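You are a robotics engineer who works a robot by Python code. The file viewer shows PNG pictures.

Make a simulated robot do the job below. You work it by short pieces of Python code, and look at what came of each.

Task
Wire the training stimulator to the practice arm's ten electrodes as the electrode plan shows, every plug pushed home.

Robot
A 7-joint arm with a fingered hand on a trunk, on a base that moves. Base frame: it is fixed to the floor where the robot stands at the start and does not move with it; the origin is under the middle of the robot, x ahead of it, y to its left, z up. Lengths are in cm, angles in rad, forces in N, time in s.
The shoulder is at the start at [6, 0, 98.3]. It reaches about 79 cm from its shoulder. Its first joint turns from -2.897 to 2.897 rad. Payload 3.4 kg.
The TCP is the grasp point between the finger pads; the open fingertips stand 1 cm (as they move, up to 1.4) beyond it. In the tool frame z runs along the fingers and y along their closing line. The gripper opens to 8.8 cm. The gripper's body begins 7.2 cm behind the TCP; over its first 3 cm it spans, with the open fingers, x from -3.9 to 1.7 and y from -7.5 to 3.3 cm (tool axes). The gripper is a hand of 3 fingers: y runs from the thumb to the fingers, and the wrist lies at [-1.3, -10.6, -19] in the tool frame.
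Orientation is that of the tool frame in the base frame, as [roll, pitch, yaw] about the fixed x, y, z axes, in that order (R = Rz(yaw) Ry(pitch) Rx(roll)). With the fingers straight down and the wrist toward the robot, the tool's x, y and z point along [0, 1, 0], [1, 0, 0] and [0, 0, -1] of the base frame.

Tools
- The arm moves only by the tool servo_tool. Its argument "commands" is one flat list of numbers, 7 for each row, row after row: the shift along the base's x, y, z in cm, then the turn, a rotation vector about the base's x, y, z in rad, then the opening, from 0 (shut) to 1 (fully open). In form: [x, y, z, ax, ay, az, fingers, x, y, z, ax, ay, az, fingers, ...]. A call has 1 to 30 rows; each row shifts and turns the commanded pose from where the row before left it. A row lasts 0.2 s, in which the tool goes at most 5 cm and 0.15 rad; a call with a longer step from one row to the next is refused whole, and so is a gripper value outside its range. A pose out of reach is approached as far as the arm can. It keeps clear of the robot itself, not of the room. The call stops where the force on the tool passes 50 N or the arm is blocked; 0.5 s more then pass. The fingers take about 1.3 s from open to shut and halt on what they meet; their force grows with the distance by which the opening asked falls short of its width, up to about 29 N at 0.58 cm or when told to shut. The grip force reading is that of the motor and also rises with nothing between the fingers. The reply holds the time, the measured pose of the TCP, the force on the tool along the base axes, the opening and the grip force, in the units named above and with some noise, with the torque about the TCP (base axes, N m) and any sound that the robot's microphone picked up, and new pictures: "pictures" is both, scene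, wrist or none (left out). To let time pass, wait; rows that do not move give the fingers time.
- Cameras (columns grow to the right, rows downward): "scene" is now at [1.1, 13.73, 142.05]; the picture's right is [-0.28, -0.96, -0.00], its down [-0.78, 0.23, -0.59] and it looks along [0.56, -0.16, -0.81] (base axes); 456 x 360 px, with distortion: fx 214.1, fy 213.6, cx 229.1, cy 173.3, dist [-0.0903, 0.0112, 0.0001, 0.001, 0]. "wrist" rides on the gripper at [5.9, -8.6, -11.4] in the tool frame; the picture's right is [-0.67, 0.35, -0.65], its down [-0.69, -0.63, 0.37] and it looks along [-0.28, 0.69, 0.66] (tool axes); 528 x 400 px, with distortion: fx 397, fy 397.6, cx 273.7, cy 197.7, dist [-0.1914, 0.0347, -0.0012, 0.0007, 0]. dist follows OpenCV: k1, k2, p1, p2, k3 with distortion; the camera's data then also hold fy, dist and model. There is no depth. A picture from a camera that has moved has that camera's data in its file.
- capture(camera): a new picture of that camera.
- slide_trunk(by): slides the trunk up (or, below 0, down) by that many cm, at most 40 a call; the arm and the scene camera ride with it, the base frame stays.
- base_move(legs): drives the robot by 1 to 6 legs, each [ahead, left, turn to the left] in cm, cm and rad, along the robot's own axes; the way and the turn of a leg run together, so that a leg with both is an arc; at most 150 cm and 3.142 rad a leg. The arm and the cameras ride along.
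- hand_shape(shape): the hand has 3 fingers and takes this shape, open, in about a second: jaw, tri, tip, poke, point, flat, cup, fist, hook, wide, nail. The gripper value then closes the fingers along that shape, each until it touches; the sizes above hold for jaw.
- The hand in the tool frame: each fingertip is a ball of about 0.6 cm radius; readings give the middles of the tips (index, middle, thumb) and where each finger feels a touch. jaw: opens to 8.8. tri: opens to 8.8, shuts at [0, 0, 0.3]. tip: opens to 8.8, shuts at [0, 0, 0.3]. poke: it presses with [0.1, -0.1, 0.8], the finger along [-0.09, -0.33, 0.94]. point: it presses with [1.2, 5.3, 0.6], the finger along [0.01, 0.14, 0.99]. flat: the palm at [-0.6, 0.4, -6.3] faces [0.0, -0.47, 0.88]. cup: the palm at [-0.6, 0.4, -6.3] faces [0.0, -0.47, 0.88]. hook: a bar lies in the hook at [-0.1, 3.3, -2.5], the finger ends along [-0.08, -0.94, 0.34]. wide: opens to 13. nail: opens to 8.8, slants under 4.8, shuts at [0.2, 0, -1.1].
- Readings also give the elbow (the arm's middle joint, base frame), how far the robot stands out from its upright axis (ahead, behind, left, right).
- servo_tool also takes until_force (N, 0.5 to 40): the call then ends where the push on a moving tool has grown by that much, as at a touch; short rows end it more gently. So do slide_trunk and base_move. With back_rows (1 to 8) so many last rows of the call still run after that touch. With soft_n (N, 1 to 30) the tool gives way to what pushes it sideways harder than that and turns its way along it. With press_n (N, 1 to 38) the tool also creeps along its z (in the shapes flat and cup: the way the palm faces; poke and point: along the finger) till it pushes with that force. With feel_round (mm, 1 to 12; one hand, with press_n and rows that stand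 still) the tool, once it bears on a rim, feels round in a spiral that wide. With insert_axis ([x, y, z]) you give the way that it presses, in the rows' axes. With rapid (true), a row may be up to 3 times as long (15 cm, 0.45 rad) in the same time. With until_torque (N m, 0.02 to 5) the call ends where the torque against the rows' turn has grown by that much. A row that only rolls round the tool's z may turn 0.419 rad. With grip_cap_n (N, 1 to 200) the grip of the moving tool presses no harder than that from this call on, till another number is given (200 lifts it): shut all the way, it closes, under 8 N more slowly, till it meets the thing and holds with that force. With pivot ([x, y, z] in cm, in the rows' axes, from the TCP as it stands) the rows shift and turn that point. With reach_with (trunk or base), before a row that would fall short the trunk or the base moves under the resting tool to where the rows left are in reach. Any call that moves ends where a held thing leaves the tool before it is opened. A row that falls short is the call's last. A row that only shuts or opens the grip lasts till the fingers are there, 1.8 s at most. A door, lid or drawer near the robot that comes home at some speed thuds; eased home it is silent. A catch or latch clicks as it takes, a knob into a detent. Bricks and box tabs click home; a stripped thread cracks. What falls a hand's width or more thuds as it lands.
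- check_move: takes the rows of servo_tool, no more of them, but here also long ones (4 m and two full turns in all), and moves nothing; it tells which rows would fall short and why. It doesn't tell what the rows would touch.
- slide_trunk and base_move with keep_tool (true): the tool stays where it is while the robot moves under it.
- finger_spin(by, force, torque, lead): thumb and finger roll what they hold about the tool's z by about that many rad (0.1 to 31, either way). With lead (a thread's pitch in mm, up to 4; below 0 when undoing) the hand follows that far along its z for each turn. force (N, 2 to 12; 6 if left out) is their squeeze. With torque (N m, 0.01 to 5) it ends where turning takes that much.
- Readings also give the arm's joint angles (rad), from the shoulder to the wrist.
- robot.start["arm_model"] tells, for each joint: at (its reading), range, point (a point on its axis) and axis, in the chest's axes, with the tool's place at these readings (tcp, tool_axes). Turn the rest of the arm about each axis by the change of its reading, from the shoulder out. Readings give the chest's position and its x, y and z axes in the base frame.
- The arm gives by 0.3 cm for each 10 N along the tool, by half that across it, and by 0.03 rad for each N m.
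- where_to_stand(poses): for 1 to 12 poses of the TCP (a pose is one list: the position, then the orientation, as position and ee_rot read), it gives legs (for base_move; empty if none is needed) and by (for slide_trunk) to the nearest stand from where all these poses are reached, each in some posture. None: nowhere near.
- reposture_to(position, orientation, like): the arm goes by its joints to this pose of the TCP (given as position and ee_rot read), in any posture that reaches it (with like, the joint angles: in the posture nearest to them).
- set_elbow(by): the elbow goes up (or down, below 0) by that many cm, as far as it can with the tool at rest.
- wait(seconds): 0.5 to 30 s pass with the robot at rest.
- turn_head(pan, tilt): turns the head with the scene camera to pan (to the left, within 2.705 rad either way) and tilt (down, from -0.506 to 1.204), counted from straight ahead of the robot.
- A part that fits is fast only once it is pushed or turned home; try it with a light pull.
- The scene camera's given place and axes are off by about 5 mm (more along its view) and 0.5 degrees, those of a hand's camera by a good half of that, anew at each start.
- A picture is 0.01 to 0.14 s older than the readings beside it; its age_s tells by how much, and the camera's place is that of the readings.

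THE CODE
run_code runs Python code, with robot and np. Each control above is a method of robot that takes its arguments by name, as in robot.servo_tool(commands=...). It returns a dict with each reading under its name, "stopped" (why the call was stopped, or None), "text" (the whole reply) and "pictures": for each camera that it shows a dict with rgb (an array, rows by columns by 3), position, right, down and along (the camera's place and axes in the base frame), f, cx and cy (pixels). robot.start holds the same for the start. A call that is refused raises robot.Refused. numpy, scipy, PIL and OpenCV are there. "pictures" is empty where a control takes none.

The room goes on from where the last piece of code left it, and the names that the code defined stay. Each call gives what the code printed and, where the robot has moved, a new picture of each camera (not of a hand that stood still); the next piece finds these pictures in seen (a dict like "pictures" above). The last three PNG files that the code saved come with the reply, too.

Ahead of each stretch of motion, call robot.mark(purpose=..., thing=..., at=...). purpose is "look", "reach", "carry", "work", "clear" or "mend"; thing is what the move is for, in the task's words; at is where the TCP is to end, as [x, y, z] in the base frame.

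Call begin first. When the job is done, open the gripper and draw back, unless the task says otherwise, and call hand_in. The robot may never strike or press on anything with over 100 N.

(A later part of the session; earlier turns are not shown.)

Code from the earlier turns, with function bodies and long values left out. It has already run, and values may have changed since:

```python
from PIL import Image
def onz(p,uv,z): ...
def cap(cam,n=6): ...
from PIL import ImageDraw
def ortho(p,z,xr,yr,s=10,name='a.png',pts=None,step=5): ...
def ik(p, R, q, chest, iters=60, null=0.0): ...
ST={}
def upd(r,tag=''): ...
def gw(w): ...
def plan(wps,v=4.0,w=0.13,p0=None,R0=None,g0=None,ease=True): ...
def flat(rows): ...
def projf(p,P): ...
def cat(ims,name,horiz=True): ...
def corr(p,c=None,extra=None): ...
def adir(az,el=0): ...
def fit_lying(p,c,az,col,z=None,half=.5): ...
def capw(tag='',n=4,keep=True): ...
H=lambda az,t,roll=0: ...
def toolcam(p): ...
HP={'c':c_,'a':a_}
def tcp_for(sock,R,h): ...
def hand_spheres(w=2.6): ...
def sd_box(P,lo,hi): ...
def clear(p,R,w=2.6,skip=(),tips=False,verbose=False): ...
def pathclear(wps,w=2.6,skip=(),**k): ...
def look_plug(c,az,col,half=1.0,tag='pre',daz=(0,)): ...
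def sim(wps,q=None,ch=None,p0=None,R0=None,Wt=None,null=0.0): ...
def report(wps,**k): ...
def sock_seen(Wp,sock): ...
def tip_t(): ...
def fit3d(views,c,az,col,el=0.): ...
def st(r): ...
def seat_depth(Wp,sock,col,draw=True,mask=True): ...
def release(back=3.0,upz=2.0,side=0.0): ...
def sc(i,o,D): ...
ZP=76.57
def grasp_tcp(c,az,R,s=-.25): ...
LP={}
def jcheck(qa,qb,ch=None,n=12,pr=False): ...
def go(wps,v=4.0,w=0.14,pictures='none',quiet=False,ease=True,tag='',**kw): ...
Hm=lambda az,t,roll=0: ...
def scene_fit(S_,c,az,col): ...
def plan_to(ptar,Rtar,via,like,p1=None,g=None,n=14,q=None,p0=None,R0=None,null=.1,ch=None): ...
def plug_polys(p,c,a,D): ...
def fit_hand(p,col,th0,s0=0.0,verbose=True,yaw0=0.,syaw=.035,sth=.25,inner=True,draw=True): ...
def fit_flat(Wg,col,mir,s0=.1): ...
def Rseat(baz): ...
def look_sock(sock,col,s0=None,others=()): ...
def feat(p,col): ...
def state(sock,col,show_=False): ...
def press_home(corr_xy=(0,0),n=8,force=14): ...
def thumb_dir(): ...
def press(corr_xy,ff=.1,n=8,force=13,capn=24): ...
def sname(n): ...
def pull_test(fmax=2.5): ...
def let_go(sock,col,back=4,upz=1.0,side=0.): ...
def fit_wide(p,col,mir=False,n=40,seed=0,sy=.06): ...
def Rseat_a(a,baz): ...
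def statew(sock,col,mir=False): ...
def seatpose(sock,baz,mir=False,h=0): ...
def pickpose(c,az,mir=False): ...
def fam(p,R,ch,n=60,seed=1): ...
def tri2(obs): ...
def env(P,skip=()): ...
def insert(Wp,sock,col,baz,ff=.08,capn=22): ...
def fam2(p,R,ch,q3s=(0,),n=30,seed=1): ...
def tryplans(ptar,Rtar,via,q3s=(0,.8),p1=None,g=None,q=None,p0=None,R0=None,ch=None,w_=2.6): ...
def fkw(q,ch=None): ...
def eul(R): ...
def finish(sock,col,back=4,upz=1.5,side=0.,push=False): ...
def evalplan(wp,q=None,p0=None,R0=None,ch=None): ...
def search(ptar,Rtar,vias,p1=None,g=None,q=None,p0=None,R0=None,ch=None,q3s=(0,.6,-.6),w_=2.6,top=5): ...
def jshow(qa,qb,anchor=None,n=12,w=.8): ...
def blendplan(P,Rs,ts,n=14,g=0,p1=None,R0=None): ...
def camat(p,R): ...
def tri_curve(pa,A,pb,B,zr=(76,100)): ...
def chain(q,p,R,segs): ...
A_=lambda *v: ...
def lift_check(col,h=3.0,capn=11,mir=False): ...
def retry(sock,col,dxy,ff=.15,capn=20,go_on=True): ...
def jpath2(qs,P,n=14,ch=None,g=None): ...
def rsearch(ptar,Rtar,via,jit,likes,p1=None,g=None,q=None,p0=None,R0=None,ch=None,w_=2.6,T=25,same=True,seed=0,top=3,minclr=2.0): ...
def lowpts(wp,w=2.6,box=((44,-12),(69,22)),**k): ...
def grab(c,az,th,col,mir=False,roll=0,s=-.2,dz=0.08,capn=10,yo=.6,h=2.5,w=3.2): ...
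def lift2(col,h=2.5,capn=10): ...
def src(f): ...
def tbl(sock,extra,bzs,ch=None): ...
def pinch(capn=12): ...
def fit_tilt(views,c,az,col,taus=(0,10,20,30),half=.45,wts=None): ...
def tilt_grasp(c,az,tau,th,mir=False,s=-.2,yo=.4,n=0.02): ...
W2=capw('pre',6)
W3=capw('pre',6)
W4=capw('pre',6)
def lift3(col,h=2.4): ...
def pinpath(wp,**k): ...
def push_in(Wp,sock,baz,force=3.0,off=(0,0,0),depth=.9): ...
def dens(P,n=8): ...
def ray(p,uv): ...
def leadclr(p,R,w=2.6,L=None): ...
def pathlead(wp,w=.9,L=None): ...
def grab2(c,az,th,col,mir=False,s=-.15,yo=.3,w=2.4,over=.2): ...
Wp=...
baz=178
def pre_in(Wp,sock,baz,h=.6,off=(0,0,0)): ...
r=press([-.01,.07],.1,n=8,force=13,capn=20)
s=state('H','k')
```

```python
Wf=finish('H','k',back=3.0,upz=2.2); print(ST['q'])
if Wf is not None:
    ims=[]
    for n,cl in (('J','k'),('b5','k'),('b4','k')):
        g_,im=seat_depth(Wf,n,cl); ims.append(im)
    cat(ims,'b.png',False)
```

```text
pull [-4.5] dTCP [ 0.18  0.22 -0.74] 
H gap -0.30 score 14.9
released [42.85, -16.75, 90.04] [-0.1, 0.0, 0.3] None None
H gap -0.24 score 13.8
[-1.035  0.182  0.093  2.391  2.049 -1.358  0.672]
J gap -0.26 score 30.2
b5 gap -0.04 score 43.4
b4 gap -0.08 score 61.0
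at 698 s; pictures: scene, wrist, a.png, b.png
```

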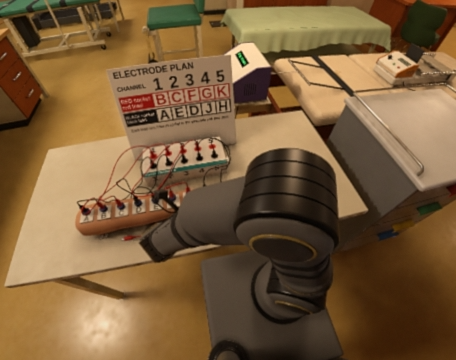

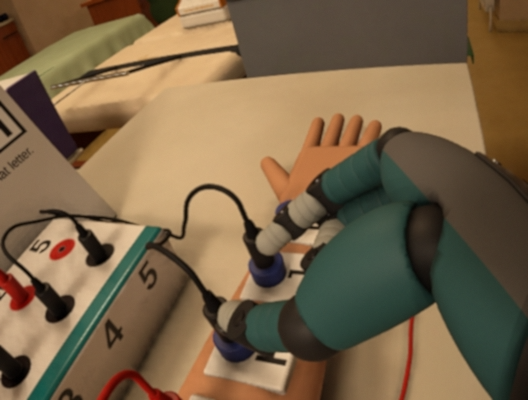

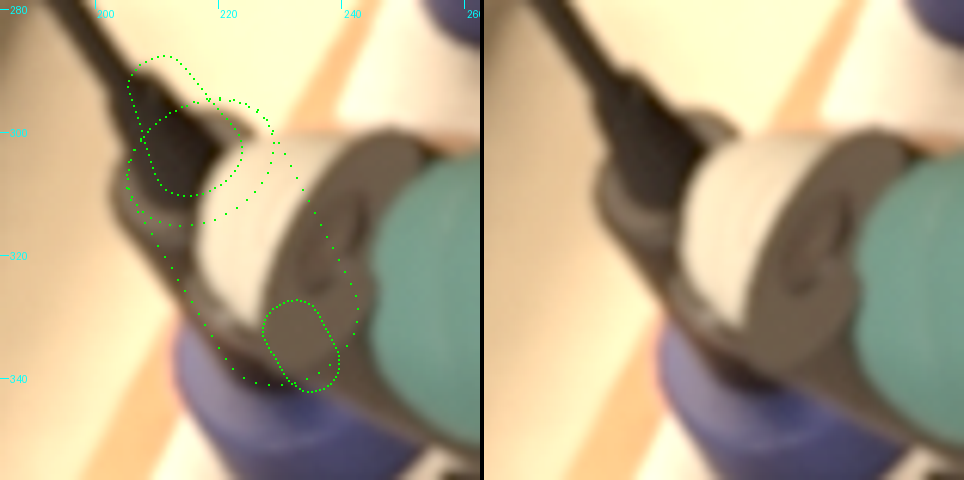

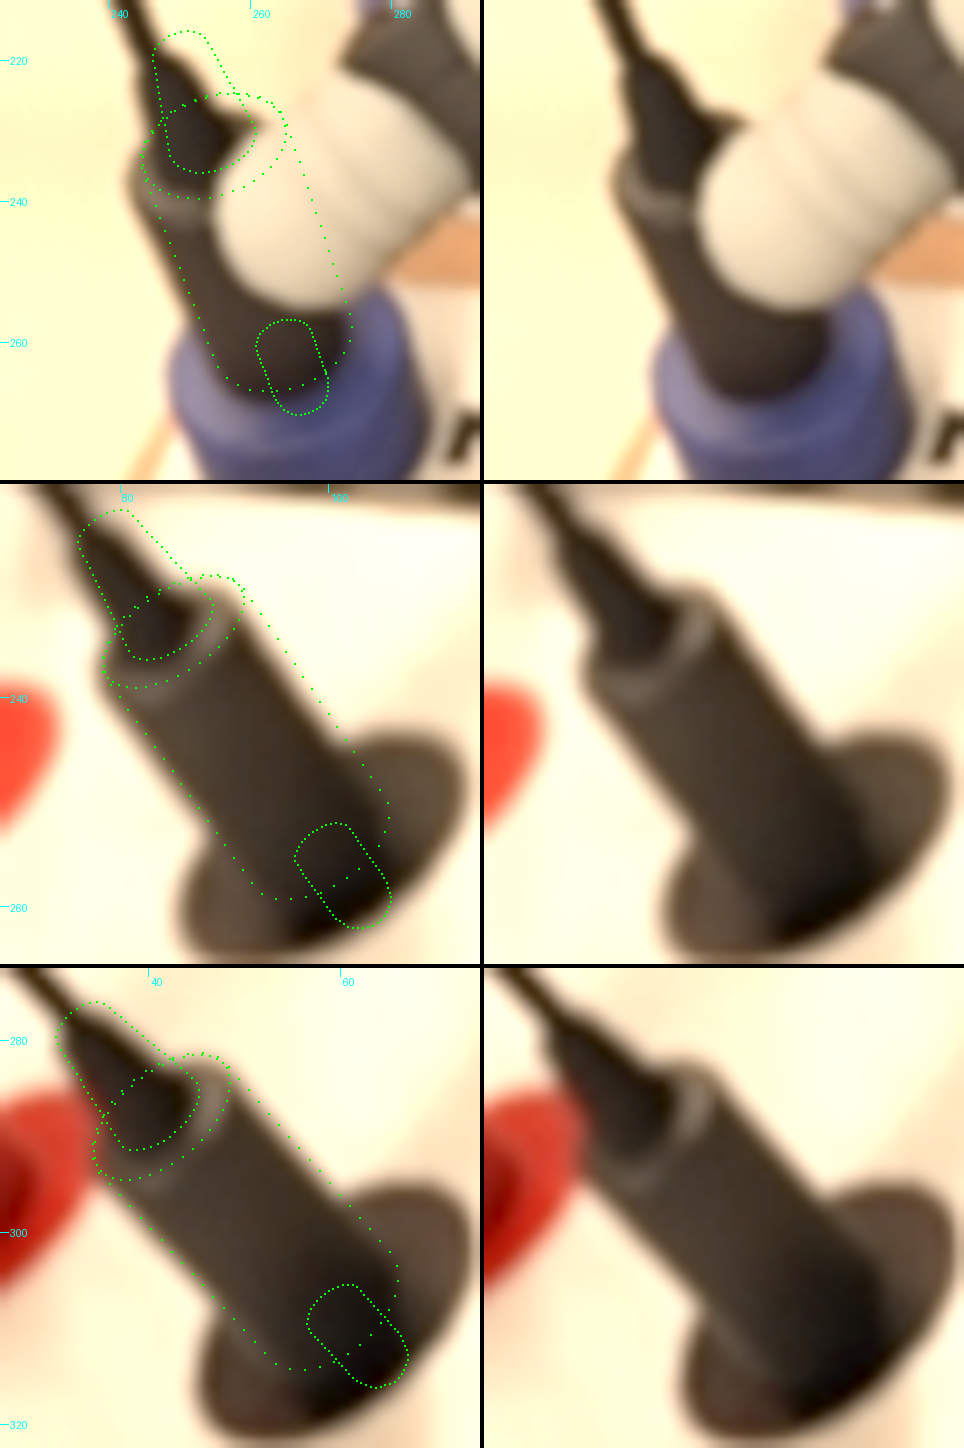

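```python
c0,az0=LP['R5r']
cc,aa,fv=fit_lying(corr(W3),c0,np.radians(az0),'r',half=.6); print('W3',cc,np.degrees(aa),fv)
cc,aa,fv=fit_lying(corr(W2),c0,np.radians(az0),'r',half=.6); print('W2',cc,np.degrees(aa),fv)
for th_ in (25,32,40):
    for w_,yo in ((2.4,.3),(2.0,0),(2.0,-.2)):
        R=H(az0,th_); p=grasp_tcp(c0,az0,R,-.15)+R[:,1]*yo; print(th_,w_,yo,clear(p,R,w_,verbose=True))
for ch in ([-3,-31,98.6,0],[-2,-24,98.6,0],[0,-16,98.6,0]):
    print(ch); R=H(az0,32); p=grasp_tcp(c0,az0,R); print('  pick',fam(p,R,ch,n=30))
    print('  r5',fam(*seatpose('r5',-97),ch,n=30)); print('  pick2',fam(*pickpose(np.array([35.5,-28,ZP]),115),ch,n=30)); print('  pick2m',fam(*pickpose(np.array([35.5,-28,ZP]),110,True),ch,n=30))
    print('  K',fam(*seatpose('K',-170),ch,n=30)); print('  Km',fam(*seatpose('K',-145,True),ch,n=30))
for bz in (-85,-92,-99,-106):
    print(bz,clear(*seatpose('r5',bz,False,-.85),2.4,skip=('r5',),verbose=True),leadclr(*seatpose('r5',bz,False,-.85),1.0))
```

```text
W3 [ 38.868 -39.045  76.57 ] -88.85922910954453 -149.5522263305233
W2 [ 38.911 -39.079  76.57 ] -89.30991453176902 -157.28961328043053
25 2.4 0.3 [(-0.8, 'phand', 'idx'), (1.8, 'table', 'idx'), (3.4, 'parm', 'idx')]
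25 2.0 0 [(-0.4, 'phand', 'idx'), (1.8, 'table', 'idx'), (3.6, 'parm', 'idx')]
25 2.0 -0.2 [(-0.2, 'phand', 'idx'), (1.8, 'table', 'idx'), (3.7, 'parm', 'idx')]
32 2.4 0.3 [(-0.8, 'phand', 'idx'), (1.6, 'table', 'idx'), (2.8, 'parm', 'idx')]
32 2.0 0 [(-0.4, 'phand', 'idx'), (1.6, 'table', 'idx'), (3.0, 'parm', 'idx')]
32 2.0 -0.2 [(-0.2, 'phand', 'idx'), (1.6, 'table', 'idx'), (3.1, 'parm', 'idx')]
40 2.4 0.3 [(-0.8, 'phand', 'idx'), (1.5, 'table', 'idx'), (2.1, 'parm', 'idx')]
40 2.0 0 [(-0.4, 'phand', 'idx'), (1.5, 'table', 'idx'), (2.4, 'parm', 'idx')]
40 2.0 -0.2 [(-0.2, 'phand', 'idx'), (1.5, 'table', 'idx'), (2.5, 'parm', 'idx')]
[-3, -31, 98.6, 0]
  pick [[-0.08, 0.34, -0.04, 2.47, -2.23, 0.58, 1.99], [0.03, 0.34, 0.07, 2.47, 0.92, -0.6, -1.19]]
  r5 [[0.13, 1.0, -0.0, 1.2, 1.56, 0.73, -0.83], [0.13, 1.0, 0.0, 1.2, -1.59, -0.73, 2.31]]
  pick2 [[-0.05, 0.84, -0.1, 1.52, 0.17, 1.61, 2.4], [-0.19, 0.86, -0.29, 1.52, -2.86, -1.63, -0.83], [0.49, 0.96, 0.65, 1.52, 2.86, -1.63, -0.37]]
  pick2m [[0.45, 0.59, -0.02, 2.22, -1.78, -0.98, 1.39], [0.42, 0.59, -0.05, 2.22, 1.38, 0.99, -1.76]]
  K [[-0.42, 0.29, 0.01, 2.42, 1.23, -0.92, 0.73], [-0.44, 0.3, -0.01, 2.42, -1.91, 0.91, -2.41]]
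  Km [[0.35, 0.51, 0.0, 1.9, 1.14, 1.3, 2.73], [0.33, 0.51, -0.02, 1.9, -1.99, -1.3, -0.41]]
[-2, -24, 98.6, 0]
  pick [[0.33, 0.34, 0.09, 2.48, 0.56, -0.54, -1.07], [0.36, 0.34, 0.12, 2.48, -2.58, 0.55, 2.05]]
  r5 [[0.26, 1.02, -0.01, 1.17, 1.48, 0.85, -0.82], [0.26, 1.02, -0.01, 1.17, -1.67, -0.85, 2.32]]
  pick2 [[0.09, 0.83, -0.12, 1.54, 0.06, 1.6, 2.28], [0.53, 0.9, 0.48, 1.54, 2.86, -1.63, -0.57], [-0.18, 0.9, -0.48, 1.54, -2.86, -1.63, -1.04]]
  pick2m [[0.65, 0.64, -0.02, 2.1, -1.99, -1.06, 1.44], [0.7, 0.64, 0.04, 2.1, 1.13, 1.04, -1.69]]
  K [[-0.16, 0.22, 0.02, 2.54, 0.93, -0.85, 0.84], [-0.15, 0.22, 0.02, 2.54, -2.21, 0.85, -2.3]]
  Km [[0.53, 0.57, 0.01, 1.8, 1.02, 1.41, 2.72], [0.48, 0.57, -0.04, 1.8, -2.11, -1.43, -0.43]]
[0, -16, 98.6, 0]
  pick [[0.49, 0.36, -0.06, 2.43, 0.03, -0.48, -0.79], [1.07, 0.41, 0.51, 2.43, -2.86, 0.51, 1.95], [-0.47, 0.68, -1.03, 2.43, 2.65, 0.6, -3.0]]
  r5 [[0.42, 1.05, -0.01, 1.1, -1.76, -0.98, 2.34], [0.42, 1.05, -0.02, 1.1, 1.38, 0.98, -0.8]]
  pick2 [[0.27, 0.84, -0.11, 1.53, -0.07, 1.59, 2.16], [0.55, 0.85, 0.26, 1.53, 2.86, -1.62, -0.81], [-0.13, 0.97, -0.67, 1.53, -2.86, -1.62, -1.27]]
  pick2m [[0.87, 0.73, 0.0, 1.91, -2.2, -1.18, 1.49], [0.88, 0.73, 0.01, 1.91, 0.94, 1.18, -1.65]]
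  K []
  Km [[0.7, 0.66, 0.01, 1.65, 0.89, 1.56, 2.69], [0.74, 0.66, 0.05, 1.65, -2.27, -1.54, -0.43]]
-85 [(1.2, 'box', 'mid'), (2.0, 'plugs', 'thb'), (5.1, 'board', 'idx')] (0.5, 'idx', [67.0, -23.0, 85.0])
-92 [(1.2, 'box', 'mid'), (1.6, 'plugs', 'thb'), (5.4, 'board', 'idx')] (0.4, 'idx', [67.0, -23.0, 85.0])
-99 [(1.2, 'box', 'mid'), (1.2, 'plugs', 'thb'), (5.7, 'board', 'idx')] (0.2, 'idx', [67.0, -24.0, 85.0])
-106 [(0.9, 'plugs', 'thb'), (1.2, 'box', 'mid'), (6.0, 'board', 'idx')] (0.0, 'idx', [67.0, -24.0, 85.0])
at 698 s; pictures: none, as the robot has not moved
```

```python
def sil(W_,uvs):
    q=corr(W_); print('cam',q['position'].round(1))
    for uv in uvs: print('  ',uv,[onz(q,np.array(uv,float),z)[:2].round(2).tolist() for z in (78.5,79.5,80.5)])
sil(W3,[(58,80),(63,150),(70,230),(79,310)])
sil(W2,[(53,80),(57,150),(64,230),(72,330)])
sil(W4,[(60,100),(100,185),(140,285)])
q=toolcam(W4); S,lab=hand_spheres(2.4); im=Image.fromarray(W4['rgb']).resize((1056,800),Image.BICUBIC); d=ImageDraw.Draw(im)
for s_,l_ in zip(S,lab):
    if l_ in('idx','thb'):
        uv=projf(q,s_[:3])[0]*2; rr=2*397*s_[3]/np.linalg.norm(s_[:3]-q['position']); d.ellipse([uv[0]-rr,uv[1]-rr,uv[0]+rr,uv[1]+rr],outline=(0,255,0) if l_=='idx' else (255,255,0))
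im.save('a.png')
```

```text
cam [ 46.1 -32.1  91.4]
   (58, 80) [[41.43, -40.81], [41.8, -40.14], [42.16, -39.46]]
   (63, 150) [[41.34, -38.0], [41.71, -37.55], [42.09, -37.09]]
   (70, 230) [[41.32, -35.16], [41.69, -34.92], [42.07, -34.69]]
   (79, 310) [[41.35, -32.53], [41.72, -32.5], [42.09, -32.47]]
cam [ 46.6 -33.5  90.8]
   (53, 80) [[41.34, -40.6], [41.77, -40.02], [42.2, -39.44]]
   (57, 150) [[41.22, -38.07], [41.66, -37.7], [42.09, -37.33]]
   (64, 230) [[41.12, -35.43], [41.57, -35.27], [42.01, -35.11]]
   (72, 330) [[41.2, -32.3], [41.64, -32.4], [42.08, -32.5]]
cam [ 47.5 -37.2  89. ]
   (60, 100) [[41.03, -40.0], [41.65, -39.74], [42.27, -39.47]]
   (100, 185) [[40.71, -37.29], [41.36, -37.28], [42.01, -37.27]]
   (140, 285) [[40.72, -33.99], [41.37, -34.3], [42.02, -34.61]]
at 698 s; pictures: a.png
```

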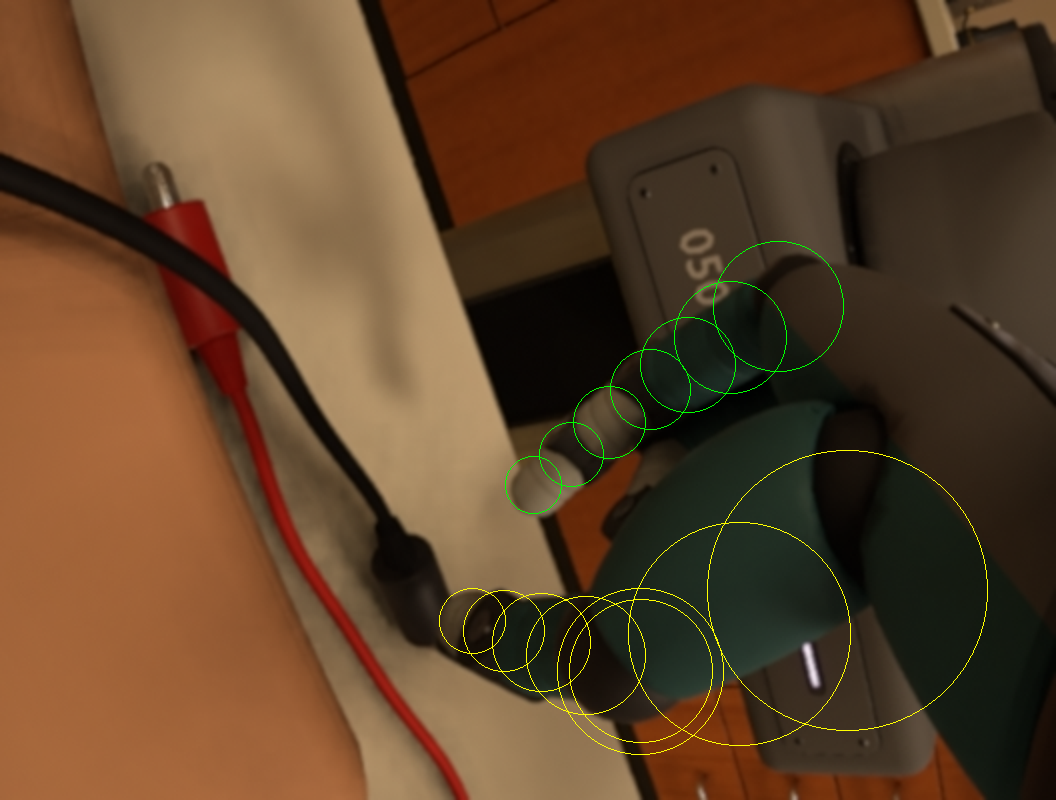

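```python
c0=np.array([38.89,-39.06,ZP]); az0=-89; LP['R5r']=(c0,az0)
def palmclr(p,R,w):
    S,lab=hand_spheres(w); P=p+S[:,:3]@R.T
    d=sd_box(P,[43.1,-47,79.5],[49.5,-32.5,80.1])-1.15-S[:,3]; i=d.argmin(); return round(float(d[i]),2),str(lab[i]),P[i].round(1).tolist()
for a_ in (-89,-76,-69,-62):
    for th_ in (32,38):
        R=H(a_,th_); p=grasp_tcp(c0,a_,R,-.1)-R[:,1]*.1
        print(a_,th_,palmclr(p,R,2.0),min(palmclr(p+[0,0,z],R,2.0)[0] for z in (0,.5,1,1.5,2,3)),clear(p,R,2.0,verbose=True)[1:], 'wrist',(p+R@[-1.3,-10.6,-19]).round(1))
chN=[-6,-31,98.6,-.011]; R=H(-69,35); p=grasp_tcp(c0,-69,R,-.1)
print(fam(p,R,chN,n=40)); print('r5',fam(*seatpose('r5',-93),chN,n=40)); print('K',fam(*seatpose('K',-170),chN,n=30)); print('pick2',fam(*pickpose(np.array([35.5,-28,ZP]),115),chN,n=30))
```

```text
-89 32 (-0.64, 'idx', [41.9, -37.2, 79.1]) -0.7 [(1.6, 'table', 'idx'), (3.2, 'parm', 'idx')] wrist [ 28.1 -30.   93.8]
-89 38 (-0.6, 'idx', [41.7, -36.1, 79.7]) -0.7 [(1.5, 'table', 'idx'), (2.7, 'parm', 'idx')] wrist [ 28.1 -28.3  92.8]
-76 32 (-0.17, 'idx', [41.4, -36.6, 79.1]) -0.21 [(1.6, 'table', 'idx'), (3.6, 'parm', 'idx')] wrist [ 26.3 -32.7  93.8]
-76 38 (-0.06, 'idx', [41.3, -36.4, 78.9]) -0.15 [(1.5, 'table', 'idx'), (3.4, 'parm', 'idx')] wrist [ 25.9 -31.   92.8]
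-69 32 (0.14, 'idx', [41.0, -36.3, 79.1]) 0.1 [(1.6, 'table', 'idx'), (3.9, 'parm', 'idx')] wrist [ 25.7 -34.3  93.8]
-69 38 (0.27, 'idx', [41.0, -36.1, 78.9]) 0.19 [(1.5, 'table', 'idx'), (3.8, 'parm', 'idx')] wrist [ 25.  -32.7  92.8]
-62 32 (0.49, 'idx', [40.7, -36.1, 79.1]) 0.45 [(1.6, 'table', 'idx'), (4.2, 'parm', 'idx')] wrist [ 25.2 -35.9  93.8]
-62 38 (0.63, 'idx', [40.6, -35.9, 78.9]) 0.57 [(1.5, 'table', 'idx'), (4.1, 'parm', 'idx')] wrist [ 24.4 -34.4  92.8]
[[0.04, 0.37, -0.04, 2.46, 0.27, -0.55, -0.95], [0.2, 0.37, 0.12, 2.46, -2.82, 0.56, 2.1], [-1.01, 0.75, -1.08, 2.46, 2.79, 0.57, -3.0]]
r5 [[0.14, 1.21, 0.05, 0.8, 1.29, 0.8, -0.57], [0.1, 1.21, -0.06, 0.8, -1.75, -0.84, 2.56]]
K [[-0.4, 0.36, -0.01, 2.3, -1.91, 0.88, -2.46], [-0.38, 0.36, 0.02, 2.3, 1.23, -0.89, 0.68]]
pick2 [[-0.06, 0.94, -0.1, 1.34, 0.18, 1.69, 2.41], [-0.17, 0.96, -0.27, 1.34, -2.86, -1.71, -0.81], [0.4, 1.04, 0.61, 1.34, 2.86, -1.71, -0.39]]
at 698 s; pictures: none, as the robot has not moved
```

```python
AZ=-68; TH=35; Rg=H(AZ,TH); pg=grasp_tcp(c0,AZ,Rg,-.1)-Rg[:,1]*.1; ppre=pg+[-1.2,0,4.5]
dx=-5.7-ST['r']['robot x, y, heading'][0]; sh=np.array([dx,0,0]); print(dx)
res=rsearch(ppre,Rg,[(36,-26,90)],np.array([4,4,3]),[[0.04,.3,-.04,2.46,.27,-.55,-.95]],g=gw(2.0),p0=ST['p']+sh,ch=ST['ch']+np.r_[sh,0],w_=2.4,T=25)
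```

```text
-13.8
rows 23 err 0.000 m 0.02 dq 0.09 minq2 0.10 [-0.23  0.13 -0.35  2.55  0.2  -0.39 -0.92] (2.5, 20, 'phand', 'idx') [[34.0, -22.0, 87.0]]
rows 23 err 0.000 m 0.02 dq 0.09 minq2 0.10 [-0.22  0.13 -0.34  2.55  0.21 -0.39 -0.93] (2.5, 20, 'phand', 'idx') [[34.0, -23.0, 87.0]]
rows 23 err 0.000 m 0.02 dq 0.10 minq2 0.11 [-0.21  0.13 -0.33  2.55  0.21 -0.39 -0.93] (2.5, 20, 'phand', 'idx') [[35.0, -23.0, 87.0]]
at 698 s; pictures: none, as the robot has not moved
```

```python
for chN in ([0,-12,98.6,0],[1.5,-9,98.6,0]):
    print(chN); print('  pre',fam(ppre,Rg,chN,n=30)); print('  pick',fam(pg,Rg,chN,n=30))
    print('  drag',fam(np.array([33,-64,95.]),H(-85,35),chN,n=30))
    for bz in (-92,-100): print('  r5',bz,fam(*seatpose('r5',bz),chN,n=30))
    print('  pick2',fam(*pickpose(np.array([35.5,-28,ZP]),115),chN,n=30)); print('  pick2m',fam(*pickpose(np.array([35.5,-24,ZP]),105,True),chN,n=30))
    for bz in (-140,-120): print('  K',bz,clear(*seatpose('K',bz,False,-.85),2.4,skip=('K',),verbose=True),fam(*seatpose('K',bz),chN,n=30))
    print('  Km',fam(*seatpose('K',-145,True),chN,n=30))
```

```text
[0, -12, 98.6, 0]
  pre [[0.91, 0.25, 0.03, 2.37, 2.03, 0.5, 2.91], [0.82, 0.25, -0.06, 2.37, -1.12, -0.52, -0.22]]
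  pick [[0.88, 0.44, 0.04, 2.32, -0.88, -0.56, -0.48], [0.9, 0.44, 0.05, 2.32, 2.27, 0.55, 2.65]]
  drag [[1.22, 0.51, -0.01, 1.44, -2.26, -0.65, 1.04], [1.25, 0.51, 0.03, 1.44, 0.86, 0.64, -2.09], [1.93, 0.77, 1.07, 1.44, 2.86, -0.52, 1.76]]
  r5 -92 [[0.5, 1.25, 0.01, 0.73, -1.93, -1.16, 2.49], [0.48, 1.25, -0.04, 0.73, 1.26, 1.17, -0.66]]
  r5 -100 [[0.48, 1.09, -0.01, 1.03, -1.78, -1.0, 2.37], [0.48, 1.09, -0.02, 1.03, 1.36, 1.0, -0.77]]
  pick2 [[0.36, 0.89, -0.11, 1.44, -0.12, 1.62, 2.1], [0.54, 0.89, 0.15, 1.44, 2.86, -1.64, -0.92], [-0.06, 1.04, -0.73, 1.44, -2.86, -1.64, -1.36]]
  pick2m [[0.9, 0.7, 0.01, 1.97, -2.14, -1.14, 1.48], [0.9, 0.7, 0.01, 1.97, 1.0, 1.13, -1.66]]
  K -140 [(2.3, 'pads', 'mid'), (3.6, 'parm', 'mid'), (3.8, 'phand', 'mid')] [[0.72, 0.3, -0.01, 2.4, 2.23, 0.8, -1.57], [0.8, 0.3, 0.08, 2.4, -0.91, -0.79, 1.55]]
  K -120 [(2.3, 'pads', 'idx'), (3.4, 'parm', 'mid'), (3.8, 'phand', 'mid')] [[0.83, 0.45, 0.0, 2.15, 1.68, 0.96, -1.35], [0.86, 0.45, 0.03, 2.15, -1.47, -0.95, 1.79]]
  Km [[0.77, 0.75, 0.01, 1.5, 0.85, 1.64, 2.71], [0.8, 0.75, 0.05, 1.5, -2.32, -1.62, -0.42]]
[1.5, -9, 98.6, 0]
  pre [[0.99, 0.29, 0.0, 2.31, 1.87, 0.54, 2.99], [0.95, 0.29, -0.03, 2.31, -1.27, -0.55, -0.15]]
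  pick [[0.97, 0.47, 0.03, 2.26, 2.1, 0.58, 2.75], [1.05, 0.47, 0.1, 2.26, -1.04, -0.55, -0.42], [1.99, 0.91, 1.09, 2.26, -2.86, 0.19, 0.92]]
  drag [[1.27, 0.61, -0.0, 1.29, -2.29, -0.72, 1.06], [1.29, 0.61, 0.02, 1.29, 0.83, 0.71, -2.08], [1.89, 0.85, 1.04, 1.29, 2.86, -0.6, 1.69]]
  r5 -92 [[0.56, 1.27, 0.0, 0.7, -1.94, -1.22, 2.48], [0.55, 1.27, -0.03, 0.7, 1.23, 1.23, -0.67]]
  r5 -100 [[0.55, 1.1, -0.01, 1.01, -1.82, -1.05, 2.37], [0.54, 1.1, -0.02, 1.01, 1.33, 1.06, -0.78]]
  pick2 [[0.43, 0.89, -0.11, 1.43, -0.17, 1.61, 2.05], [0.59, 0.89, 0.12, 1.44, 2.83, -1.63, -0.99], [-0.02, 1.07, -0.78, 1.44, -2.86, -1.63, -1.44]]
  pick2m [[0.97, 0.73, 0.0, 1.9, -2.21, -1.19, 1.48], [0.98, 0.73, 0.0, 1.9, 0.93, 1.19, -1.66]]
  K -140 [(2.3, 'pads', 'mid'), (3.6, 'parm', 'mid'), (3.8, 'phand', 'mid')] [[0.87, 0.33, 0.03, 2.36, -1.06, -0.83, 1.62], [0.87, 0.33, 0.03, 2.36, 2.09, 0.83, -1.52]]
  K -120 [(2.3, 'pads', 'idx'), (3.4, 'parm', 'mid'), (3.8, 'phand', 'mid')] [[0.93, 0.48, 0.01, 2.09, -1.56, -1.0, 1.83], [0.91, 0.48, -0.01, 2.09, 1.59, 1.01, -1.31]]
  Km [[0.84, 0.79, 0.01, 1.43, 0.81, 1.7, 2.7], [0.87, 0.79, 0.05, 1.43, -2.36, -1.68, -0.43]]
at 698 s; pictures: none, as the robot has not moved
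```

```python
x_,y_,hd=ST['r']['robot x, y, heading']; sh=np.array([1-x_,-12-y_,0]); print(sh,hd)
pt=ppre-sh+[0,0,5]; p1=ST['p']+[-1,0,4]
rA=rsearch(pt,Rg,[(50,-28,98),(50,-48,93)],np.array([5,5,4]),[[.82,.15,-.06,2.37,-1.12,-.52,-.22]],p1=p1,g=gw(2.0),w_=2.4,T=30)
rB=rsearch(ppre,Rg,[(40,-10,97),(42,-30,92)],np.array([5,5,4]),[[.82,.25,-.06,2.37,-1.12,-.52,-.22]],g=gw(2.0),p0=ST['p']+sh,ch=ST['ch']+np.r_[sh,0],w_=2.4,T=30)
print(lowpts(rA[0]['wp'],2.4,box=((43,-30),(69,22)))); print(lowpts(rB[0]['wp'],2.4,box=((43,-30),(69,22)),p0=ST['p']+sh))
```

```text
[-7.1  18.97  0.  ] -0.011
rows 28 err 0.000 m 0.06 dq 0.07 minq2 0.04 [-0.38  1.89 -1.81  2.38 -0.59 -1.91  0.94] (2.3, 10, 'plugs', 'cam') [[46.0, -27.0, 94.0], [53.0, -53.0, 92.0]]
rows 29 err 0.000 m 0.06 dq 0.07 minq2 0.04 [-0.37  1.93 -1.82  2.38 -0.56 -1.93  0.97] (2.0, 11, 'pads', 'wrist') [[47.0, -28.0, 95.0], [53.0, -53.0, 91.0]]
rows 28 err 0.000 m 0.05 dq 0.08 minq2 0.04 [-0.35  2.   -1.84  2.38 -0.5  -1.96  1.03] (2.1, 10, 'pads', 'wrist') [[46.0, -30.0, 94.0], [54.0, -53.0, 93.0]]
rows 29 err 0.000 m 0.14 dq 0.12 minq2 0.10 [ 0.16  0.32 -0.77  2.39 -1.15 -0.7  -0.09] (1.8, 27, 'phand', 'idx') [[41.0, -5.0, 100.0], [47.0, -35.0, 93.0]]
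rows 31 err 0.000 m 0.14 dq 0.12 minq2 0.08 [ 0.14  0.32 -0.78  2.39 -1.15 -0.7  -0.08] (1.9, 29, 'phand', 'idx') [[40.0, -6.0, 99.0], [47.0, -35.0, 94.0]]
rows 27 err 0.000 m 0.11 dq 0.11 minq2 0.12 [ 0.12  0.33 -0.81  2.39 -1.15 -0.71 -0.08] (1.8, 25, 'phand', 'idx') [[42.0, -5.0, 101.0], [47.0, -35.0, 93.0]]
[(0, 89, 'thb', [43, -15]), (3, 93, 'thb', [44, -19]), (4, 93, 'thb', [45, -21]), (5, 93, 'thb', [46, -23]), (6, 92, 'thb', [44, -23]), (7, 91, 'thb', [44, -25]), (8, 90, 'thb', [43, -28])]
[(6, 98, 'thb', [44, -8]), (7, 97, 'thb', [45, -12]), (8, 97, 'thb', [45, -16]), (9, 96, 'thb', [46, -20]), (10, 95, 'thb', [47, -23]), (11, 94, 'thb', [47, -27]), (12, 93, 'thb', [47, -29]), (13, 93, 'thb', [46, -30]), (14, 94, 'thb', [45, -29]), (15, 94, 'thb', [44, -30])]
at 698 s; pictures: none, as the robot has not moved
```

```python
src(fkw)
ch0=ST['ch'].copy(); chN=ch0+np.r_[sh,0]
qa=sim([(ST['p']+[-3,0,3],ST['R'],0)])[0][-1]
for like in ([.82,.25,-.06,2.37,-1.12,-.52,-.22],[.91,.25,.03,2.37,2.03,.5,2.91]):
    for dz in (0,3):
        qb=ik(ppre+[0,0,dz],Rg,np.array(like),chN,60,0.1)[0]; print(qb.round(2))
        ST['ch']=chN; jshow(ST['q'],qb,w=2.4); ST['ch']=ch0
        if dz: print('  before drive:'); jshow(qa,qb,w=2.4)
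ST['ch']=ch0
```

```text
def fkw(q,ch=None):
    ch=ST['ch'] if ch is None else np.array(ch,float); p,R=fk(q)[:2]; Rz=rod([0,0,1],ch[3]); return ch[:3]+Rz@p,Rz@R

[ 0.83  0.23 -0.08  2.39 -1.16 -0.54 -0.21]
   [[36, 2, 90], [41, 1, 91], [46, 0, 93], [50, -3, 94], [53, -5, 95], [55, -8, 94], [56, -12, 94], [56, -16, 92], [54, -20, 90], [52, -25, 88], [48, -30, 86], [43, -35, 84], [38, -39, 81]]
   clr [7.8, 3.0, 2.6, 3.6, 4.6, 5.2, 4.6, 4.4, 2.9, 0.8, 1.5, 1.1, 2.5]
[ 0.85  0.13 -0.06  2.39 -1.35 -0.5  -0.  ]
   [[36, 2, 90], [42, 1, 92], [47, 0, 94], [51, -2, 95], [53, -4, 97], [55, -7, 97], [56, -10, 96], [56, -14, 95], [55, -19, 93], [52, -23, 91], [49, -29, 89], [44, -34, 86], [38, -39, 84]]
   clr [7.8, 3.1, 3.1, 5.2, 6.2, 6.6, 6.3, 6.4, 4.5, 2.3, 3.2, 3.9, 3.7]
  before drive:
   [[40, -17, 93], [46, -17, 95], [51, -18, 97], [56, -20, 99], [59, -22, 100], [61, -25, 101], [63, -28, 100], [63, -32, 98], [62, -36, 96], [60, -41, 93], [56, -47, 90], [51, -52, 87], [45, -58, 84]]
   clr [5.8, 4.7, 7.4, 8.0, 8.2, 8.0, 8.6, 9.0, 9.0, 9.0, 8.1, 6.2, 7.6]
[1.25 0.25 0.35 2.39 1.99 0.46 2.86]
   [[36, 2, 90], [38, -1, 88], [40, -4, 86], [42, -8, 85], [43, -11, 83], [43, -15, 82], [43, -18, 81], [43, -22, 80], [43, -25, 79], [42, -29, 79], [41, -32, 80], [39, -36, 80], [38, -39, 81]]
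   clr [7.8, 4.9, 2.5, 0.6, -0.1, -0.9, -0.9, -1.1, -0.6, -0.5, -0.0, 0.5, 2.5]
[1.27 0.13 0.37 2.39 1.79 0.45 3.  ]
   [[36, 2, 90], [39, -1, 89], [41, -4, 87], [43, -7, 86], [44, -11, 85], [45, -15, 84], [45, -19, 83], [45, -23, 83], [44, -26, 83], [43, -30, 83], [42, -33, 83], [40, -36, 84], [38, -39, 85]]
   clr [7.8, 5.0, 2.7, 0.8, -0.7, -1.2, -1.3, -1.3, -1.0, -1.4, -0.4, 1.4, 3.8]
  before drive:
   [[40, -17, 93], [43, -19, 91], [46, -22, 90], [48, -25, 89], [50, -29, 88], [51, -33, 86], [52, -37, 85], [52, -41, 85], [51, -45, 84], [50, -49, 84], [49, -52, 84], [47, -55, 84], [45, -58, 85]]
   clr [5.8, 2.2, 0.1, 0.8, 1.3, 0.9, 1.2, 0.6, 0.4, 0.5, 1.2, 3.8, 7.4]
at 698 s; pictures: none, as the robot has not moved
```

```python
pt=ppre+[0,0,3.5]-sh; qb=ik(pt,Rg,np.array([.85,.13,-.06,2.39,-1.35,-.5,0]),ST['ch'],60,0.1)[0]; print(pt,qb.round(2))
cl=[clear(pt+sh*t,Rg,2.4,verbose=True)[0] for t in np.linspace(0,1,8)]; print(cl)
if min(c_[0] for c_ in cl)>2:
    robot.mark(purpose='reach',thing='right plug of the red channel 5 lead',at=list(pg))
    r=go([(ST['p']+[-2.5,0,4],ST['R'],gw(2.0))],v=2.5,ease=False); jshow(ST['q'],qb,w=2.4)
    r=upd(robot.reposture_to(position=[float(v) for v in pt],orientation=[float(v) for v in eul(Rg)],like=[float(v) for v in qb])); print(r['position'],r['joint angles'],r['stopped'],r.get('heard'))
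    if not r['stopped'] and np.abs(np.array(r['joint angles'])-qb).max()<.6:
        x,y,hd=r['robot x, y, heading']; d=np.array([1-x,-12-y]); cs,sn=np.cos(hd),np.sin(hd)
        r=upd(robot.base_move(legs=[[float(cs*d[0]+sn*d[1]),float(-sn*d[0]+cs*d[1]),0.0]])); print(r['stopped'],r['robot x, y, heading'],r['position'])
        c,az,Wq=look_plug(c0,az0,'r',half=.6)
```

```text
[ 44.651 -57.818  84.999] [ 0.84  0.11 -0.07  2.39 -1.38 -0.49  0.04]
[(7.9, 'phand', 'idx'), (6.0, 'phand', 'idx'), (4.1, 'phand', 'idx'), (2.8, 'phand', 'idx'), (2.8, 'phand', 'idx'), (3.0, 'phand', 'idx'), (3.4, 'phand', 'idx'), (4.1, 'phand', 'idx')]
t 699.2 rows 2 stop None p [40.16, -16.7, 94.04] err [-0.16  0.03  0.02] [ 0. -0.  0.] F [-0.2, 0.2, -0.1] w 1.97 gf 0.0 q [-1.07  0.02  0.14  2.42  2.14 -1.46  0.57] 
   [[40, -17, 94], [47, -17, 96], [52, -19, 99], [56, -20, 101], [59, -22, 102], [62, -25, 102], [63, -28, 101], [63, -32, 99], [62, -36, 97], [60, -41, 94], [56, -47, 91], [51, -52, 88], [45, -58, 85]]
   clr [5.9, 5.8, 8.5, 8.9, 9.0, 8.8, 9.0, 9.0, 9.0, 9.0, 8.7, 6.6, 7.9]
[44.7, -57.81, 84.99] [0.75, 0.113, -0.155, 2.386, -1.379, -0.501, 0.042] None None
None [1.21, -11.45, -0.011] [37.52, -38.74, 84.81]
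plug [ 38.903 -39.071  76.57 ] az -89.1 score 131.2
at 706 s; pictures: scene, wrist, a.png
```

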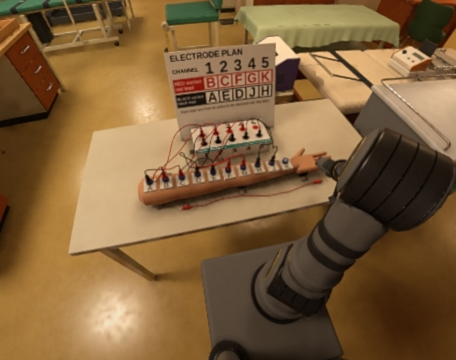

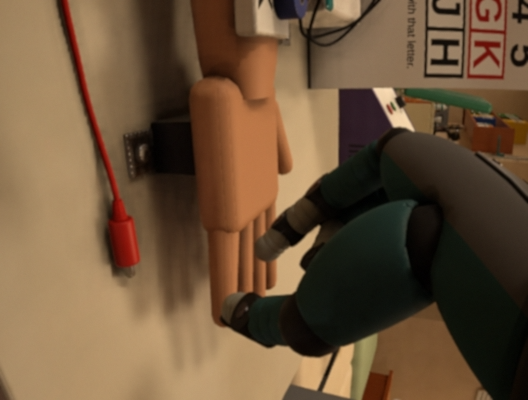

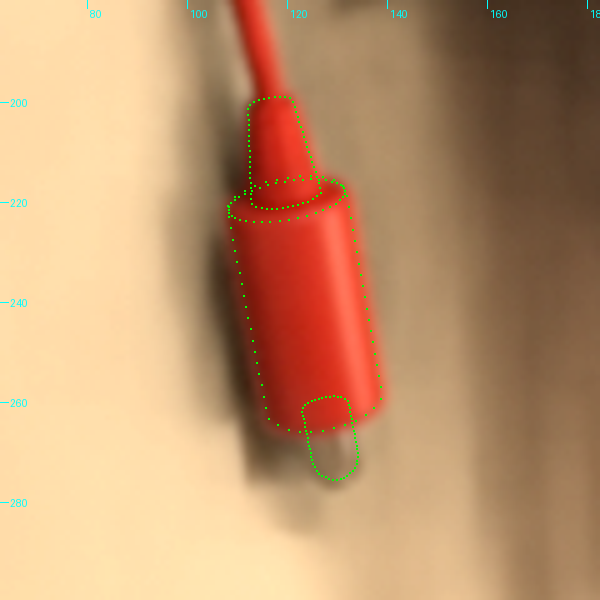

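```python
pg=grasp_tcp(c,AZ,Rg,-.1)-Rg[:,1]*.05
rows,_,_=plan([(pg+[-.6,0,4.0],Rg,gw(2.0)),(pg+[0,0,1.5],Rg,gw(2.0))],v=1.8,w=.1,ease=False)
r=upd(robot.servo_tool(commands=flat(rows),pictures='none')); print(r['stopped'],ST['p']-pg,r['wrist_force'],r.get('touch'),r['fingertips'],ST['q'])
c2,az2,Wq=look_plug(c,az,'r',half=.45); print('tool',Wq['R'].T@(c2+[0,0,Wq['tcp'][2]-pg[2]]-Wq['tcp']),Wq['tcp']-pg)
```

```text
None [-0.02  -0.03   1.671] [0.2, -0.2, 0.0] None [[-0.09, 1.6, 0.46], [-0.83, -0.28, -3.9], [0.09, -1.74, 0.18]] [ 0.724  0.375 -0.159  2.339 -1.016 -0.595 -0.325]
plug [ 39.05  -39.091  76.57 ] az -89.2 score 143.8
tool [0.031 0.157 0.502] [-0.004 -0.067  1.586]
at 707 s; pictures: scene, wrist, a.png
```

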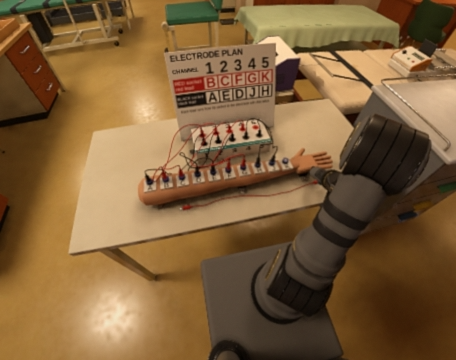

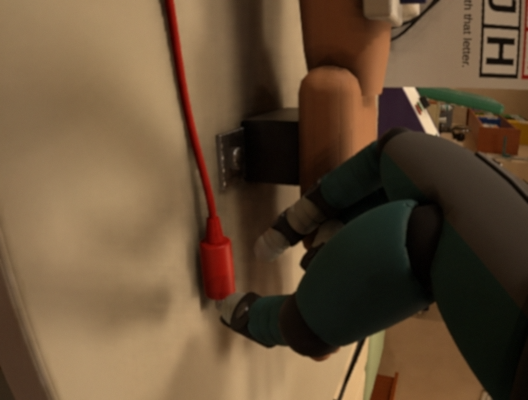

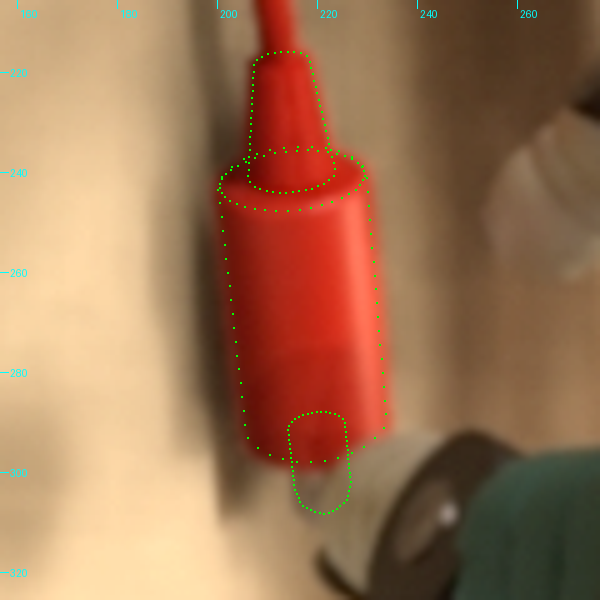

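```python
g=gw(2.0)
rows=[[.02,0,-.55,0,0,0,g],[.02,0,-.45,0,0,0,g],[0,0,-.3,0,0,0,g]]+[[0,0,-.13,0,0,0,g]]*4
r=upd(robot.servo_tool(commands=flat(rows),pictures='none',until_force=2.5)); print('down err',ST['p']-pg,'F',r['wrist_force'],r.get('touch'),bool(r['stopped']))
if ST['p'][2]<pg[2]+.3:
    r=pinch(5)
    Wg=capw('grip',keep=False); c2,az2,fv=min((fit_lying(corr(Wg),c,np.radians(a_),'r',half=.45) for a_ in (-89,-79,-69)),key=lambda t:t[2]); print(c2,np.degrees(az2),fv)
    dn=Wg['R'].T@np.array([0,0,-1.]); th0=np.arctan2(dn[0],dn[2])
    c_,a_,im=fit_hand(Wg,'r',th0,s0=.1,yaw0=np.radians(AZ)-az2 if False else float(np.arcsin((Wg['R'].T@adir(az2))[1])),syaw=.15,sth=.02); im.save('b.png')
    mid=(Wg['tips'][0]+Wg['tips'][2])/2; HP.update(c=c_,a=a_,s_=float((c_-mid)@a_))
```

```text
down err [ 0.02   0.13  -0.129] F [0.2, -0.7, 1.4] [[0.28, 1.84, 0.99], None, None] True
pinch w 0.85 gf 4.6 F [0.6, 0.5, 1.7] [[-0.02, 0.97, 0.33], [-0.79, -0.28, -4.02], [0.03, -1.26, 0.28]] [[0.19, 0.84, 0.6], None, [-0.09, -0.83, 0.39]]
[ 38.964 -39.006  76.57 ] -78.3348877890243 -84.32806667091504
in hand: s -0.02 n 0.02 y -0.06 th 36.3 yaw -7.5 score 94.2 c [ 0.033 -0.198  0.312] tip [-1.593 -0.463  1.507]
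at 710 s; pictures: scene, wrist, b.png
```

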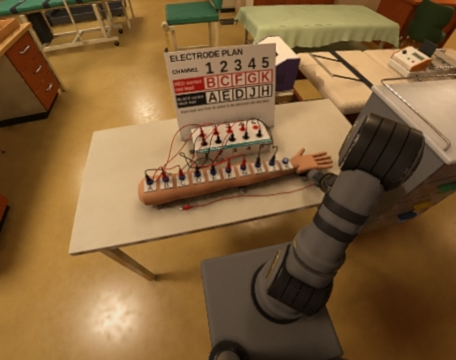

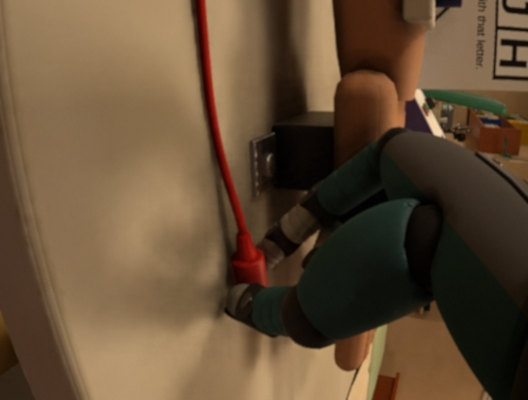

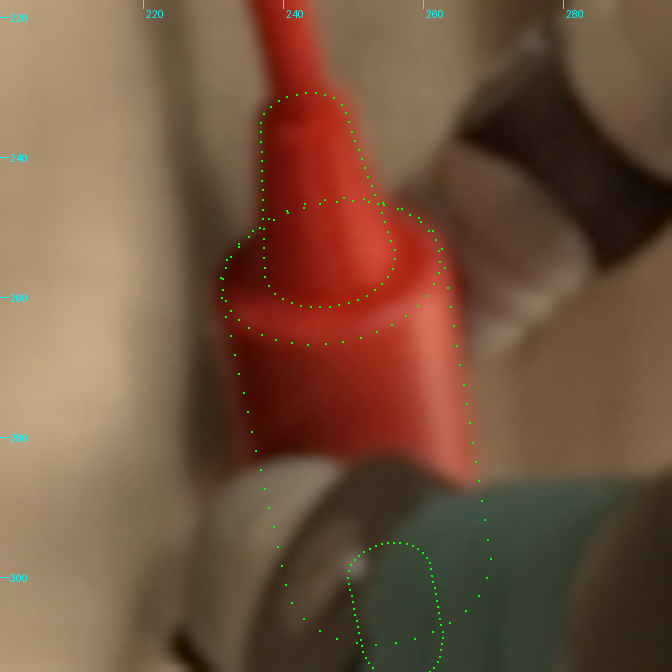

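```python
robot.mark(purpose='carry',thing='red channel 5 lead plug to red socket 5',at=list(seatpose('r5',-97,False,3.6)[0]))
r=upd(robot.servo_tool(commands=flat([[-.05,0,.2,0,0,0,0],[-.15,-.05,.3,0,0,0,0],[-.5,-.4,.5,0,0,0,0],[-.6,-.7,.4,0,0,0,0]]),pictures='none')); print('lifted',r['stopped'],'gf',r['grasp_force'],'w',r['grip_width'],r['fingertips'],r.get('touch'))
Wg=capw('grip',keep=False); a_=HP['a']; c_,a_,im=fit_hand(Wg,'r',np.arctan2(a_[2],-a_[0]),s0=HP['s_'],yaw0=np.arcsin(a_[1]),syaw=.12); im.save('a.png'); HP.update(c=c_,a=a_)
S36=cap('scene',8); ortho(corr(S36),ZP,(28,75),(-60,20),13,'b.png')
```

```text
lifted None gf 2.6 w 0.67 [[-0.02, 0.97, 0.33], [-0.69, -0.36, -4.48], [-0.02, -1.21, 0.31]] [[0.13, 0.56, 0.29], None, [-0.15, -0.7, 0.26]]
in hand: s -0.02 n 0.05 y -0.04 th 35.4 yaw -8.1 score 103.3 c [ 0.023 -0.162  0.348] tip [-1.619 -0.448  1.516]
at 712 s; pictures: scene, wrist, a.png, b.png
```

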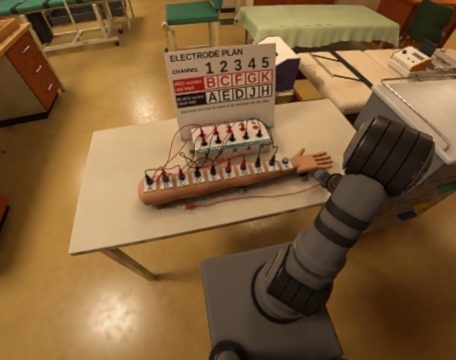

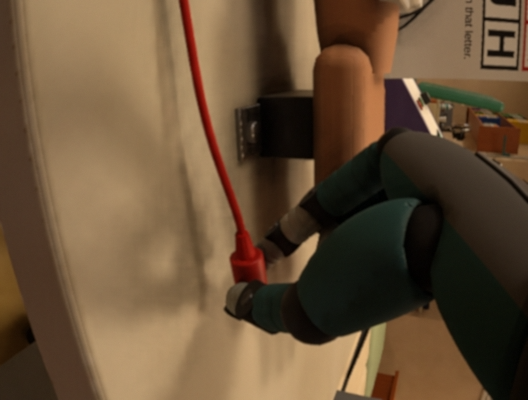

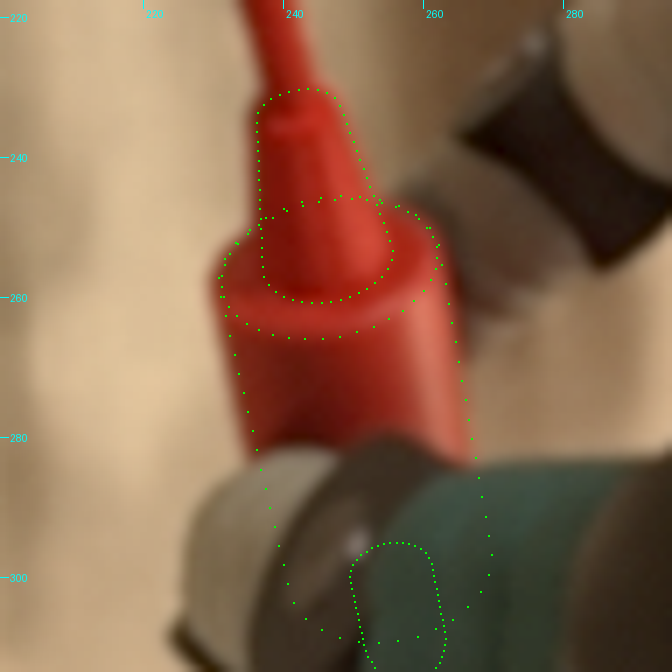

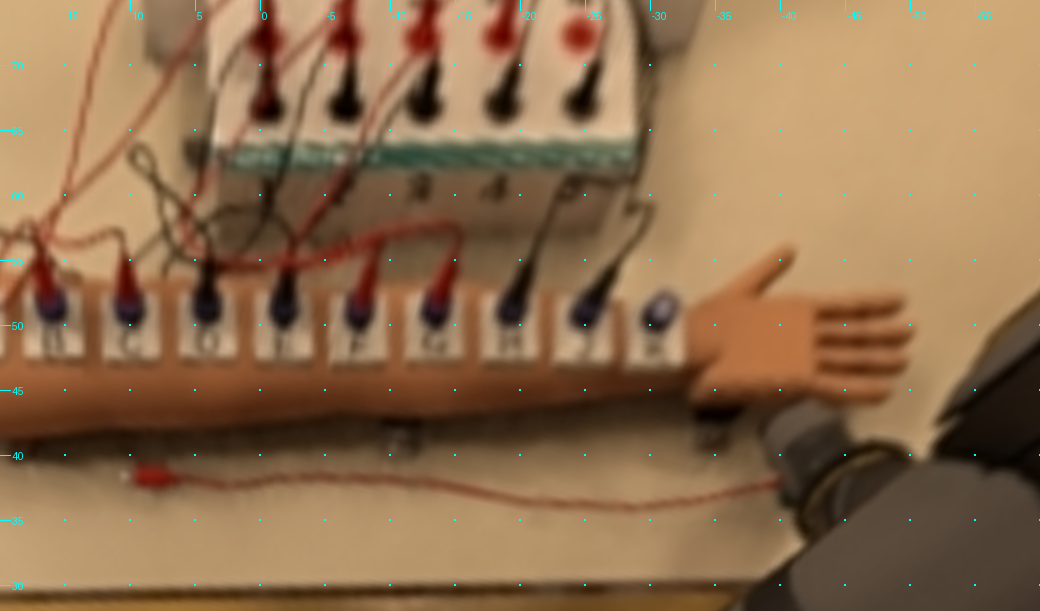

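```python
for bz in (-88,-94,-100):
    Rs=Rseat(bz); p=tcp_for('r5',Rs,-.85); print(bz,clear(p,Rs,2.2,skip=('r5',),verbose=True),fam(p,Rs,ST['ch'],n=30))
Rd=H(-82,28); pd=np.array([34.8,-64,96.])
wp1=[(np.array([35.5,-46,80.5]),H(-75,35),0),(np.array([34.5,-56,86]),H(-80,32),0),(pd,Rd,0)]
Q=report(wp1); print(pathclear(wp1,.9),Q[:,1].min())
```

```text
-88 [(1.6, 'box', 'mid'), (1.7, 'plugs', 'thb'), (5.7, 'board', 'idx')] [[0.52, 1.25, 0.01, 0.8, -1.84, -1.19, 2.24], [0.53, 1.25, 0.03, 0.8, 1.29, 1.19, -0.9]]
-94 [(1.3, 'plugs', 'thb'), (1.6, 'box', 'mid'), (5.7, 'phand', 'wrist')] [[0.53, 1.13, 0.03, 1.02, -1.76, -1.07, 2.15], [0.53, 1.13, 0.04, 1.02, 1.38, 1.07, -0.99]]
-100 [(1.0, 'plugs', 'thb'), (1.6, 'box', 'mid'), (5.6, 'phand', 'wrist')] [[0.49, 1.04, -0.02, 1.19, 1.54, 0.99, -1.08], [0.53, 1.04, 0.05, 1.19, -1.66, -0.96, 2.07]]
end [ 0.94  0.66 -0.46  1.2  -2.08 -0.99  1.12] err 0.000 margin [1.92 1.4  2.1  0.25 0.78 1.02 1.88] dq 0.11 elbow [ 17. -27. 117.] minel 117
[(3.0, 1, 'phand', 'idx'), (4.0, 2, 'phand', 'idx'), (4.9, 3, 'phand', 'idx')] 0.37951921540834266
at 712 s; pictures: none, as the robot has not moved
```

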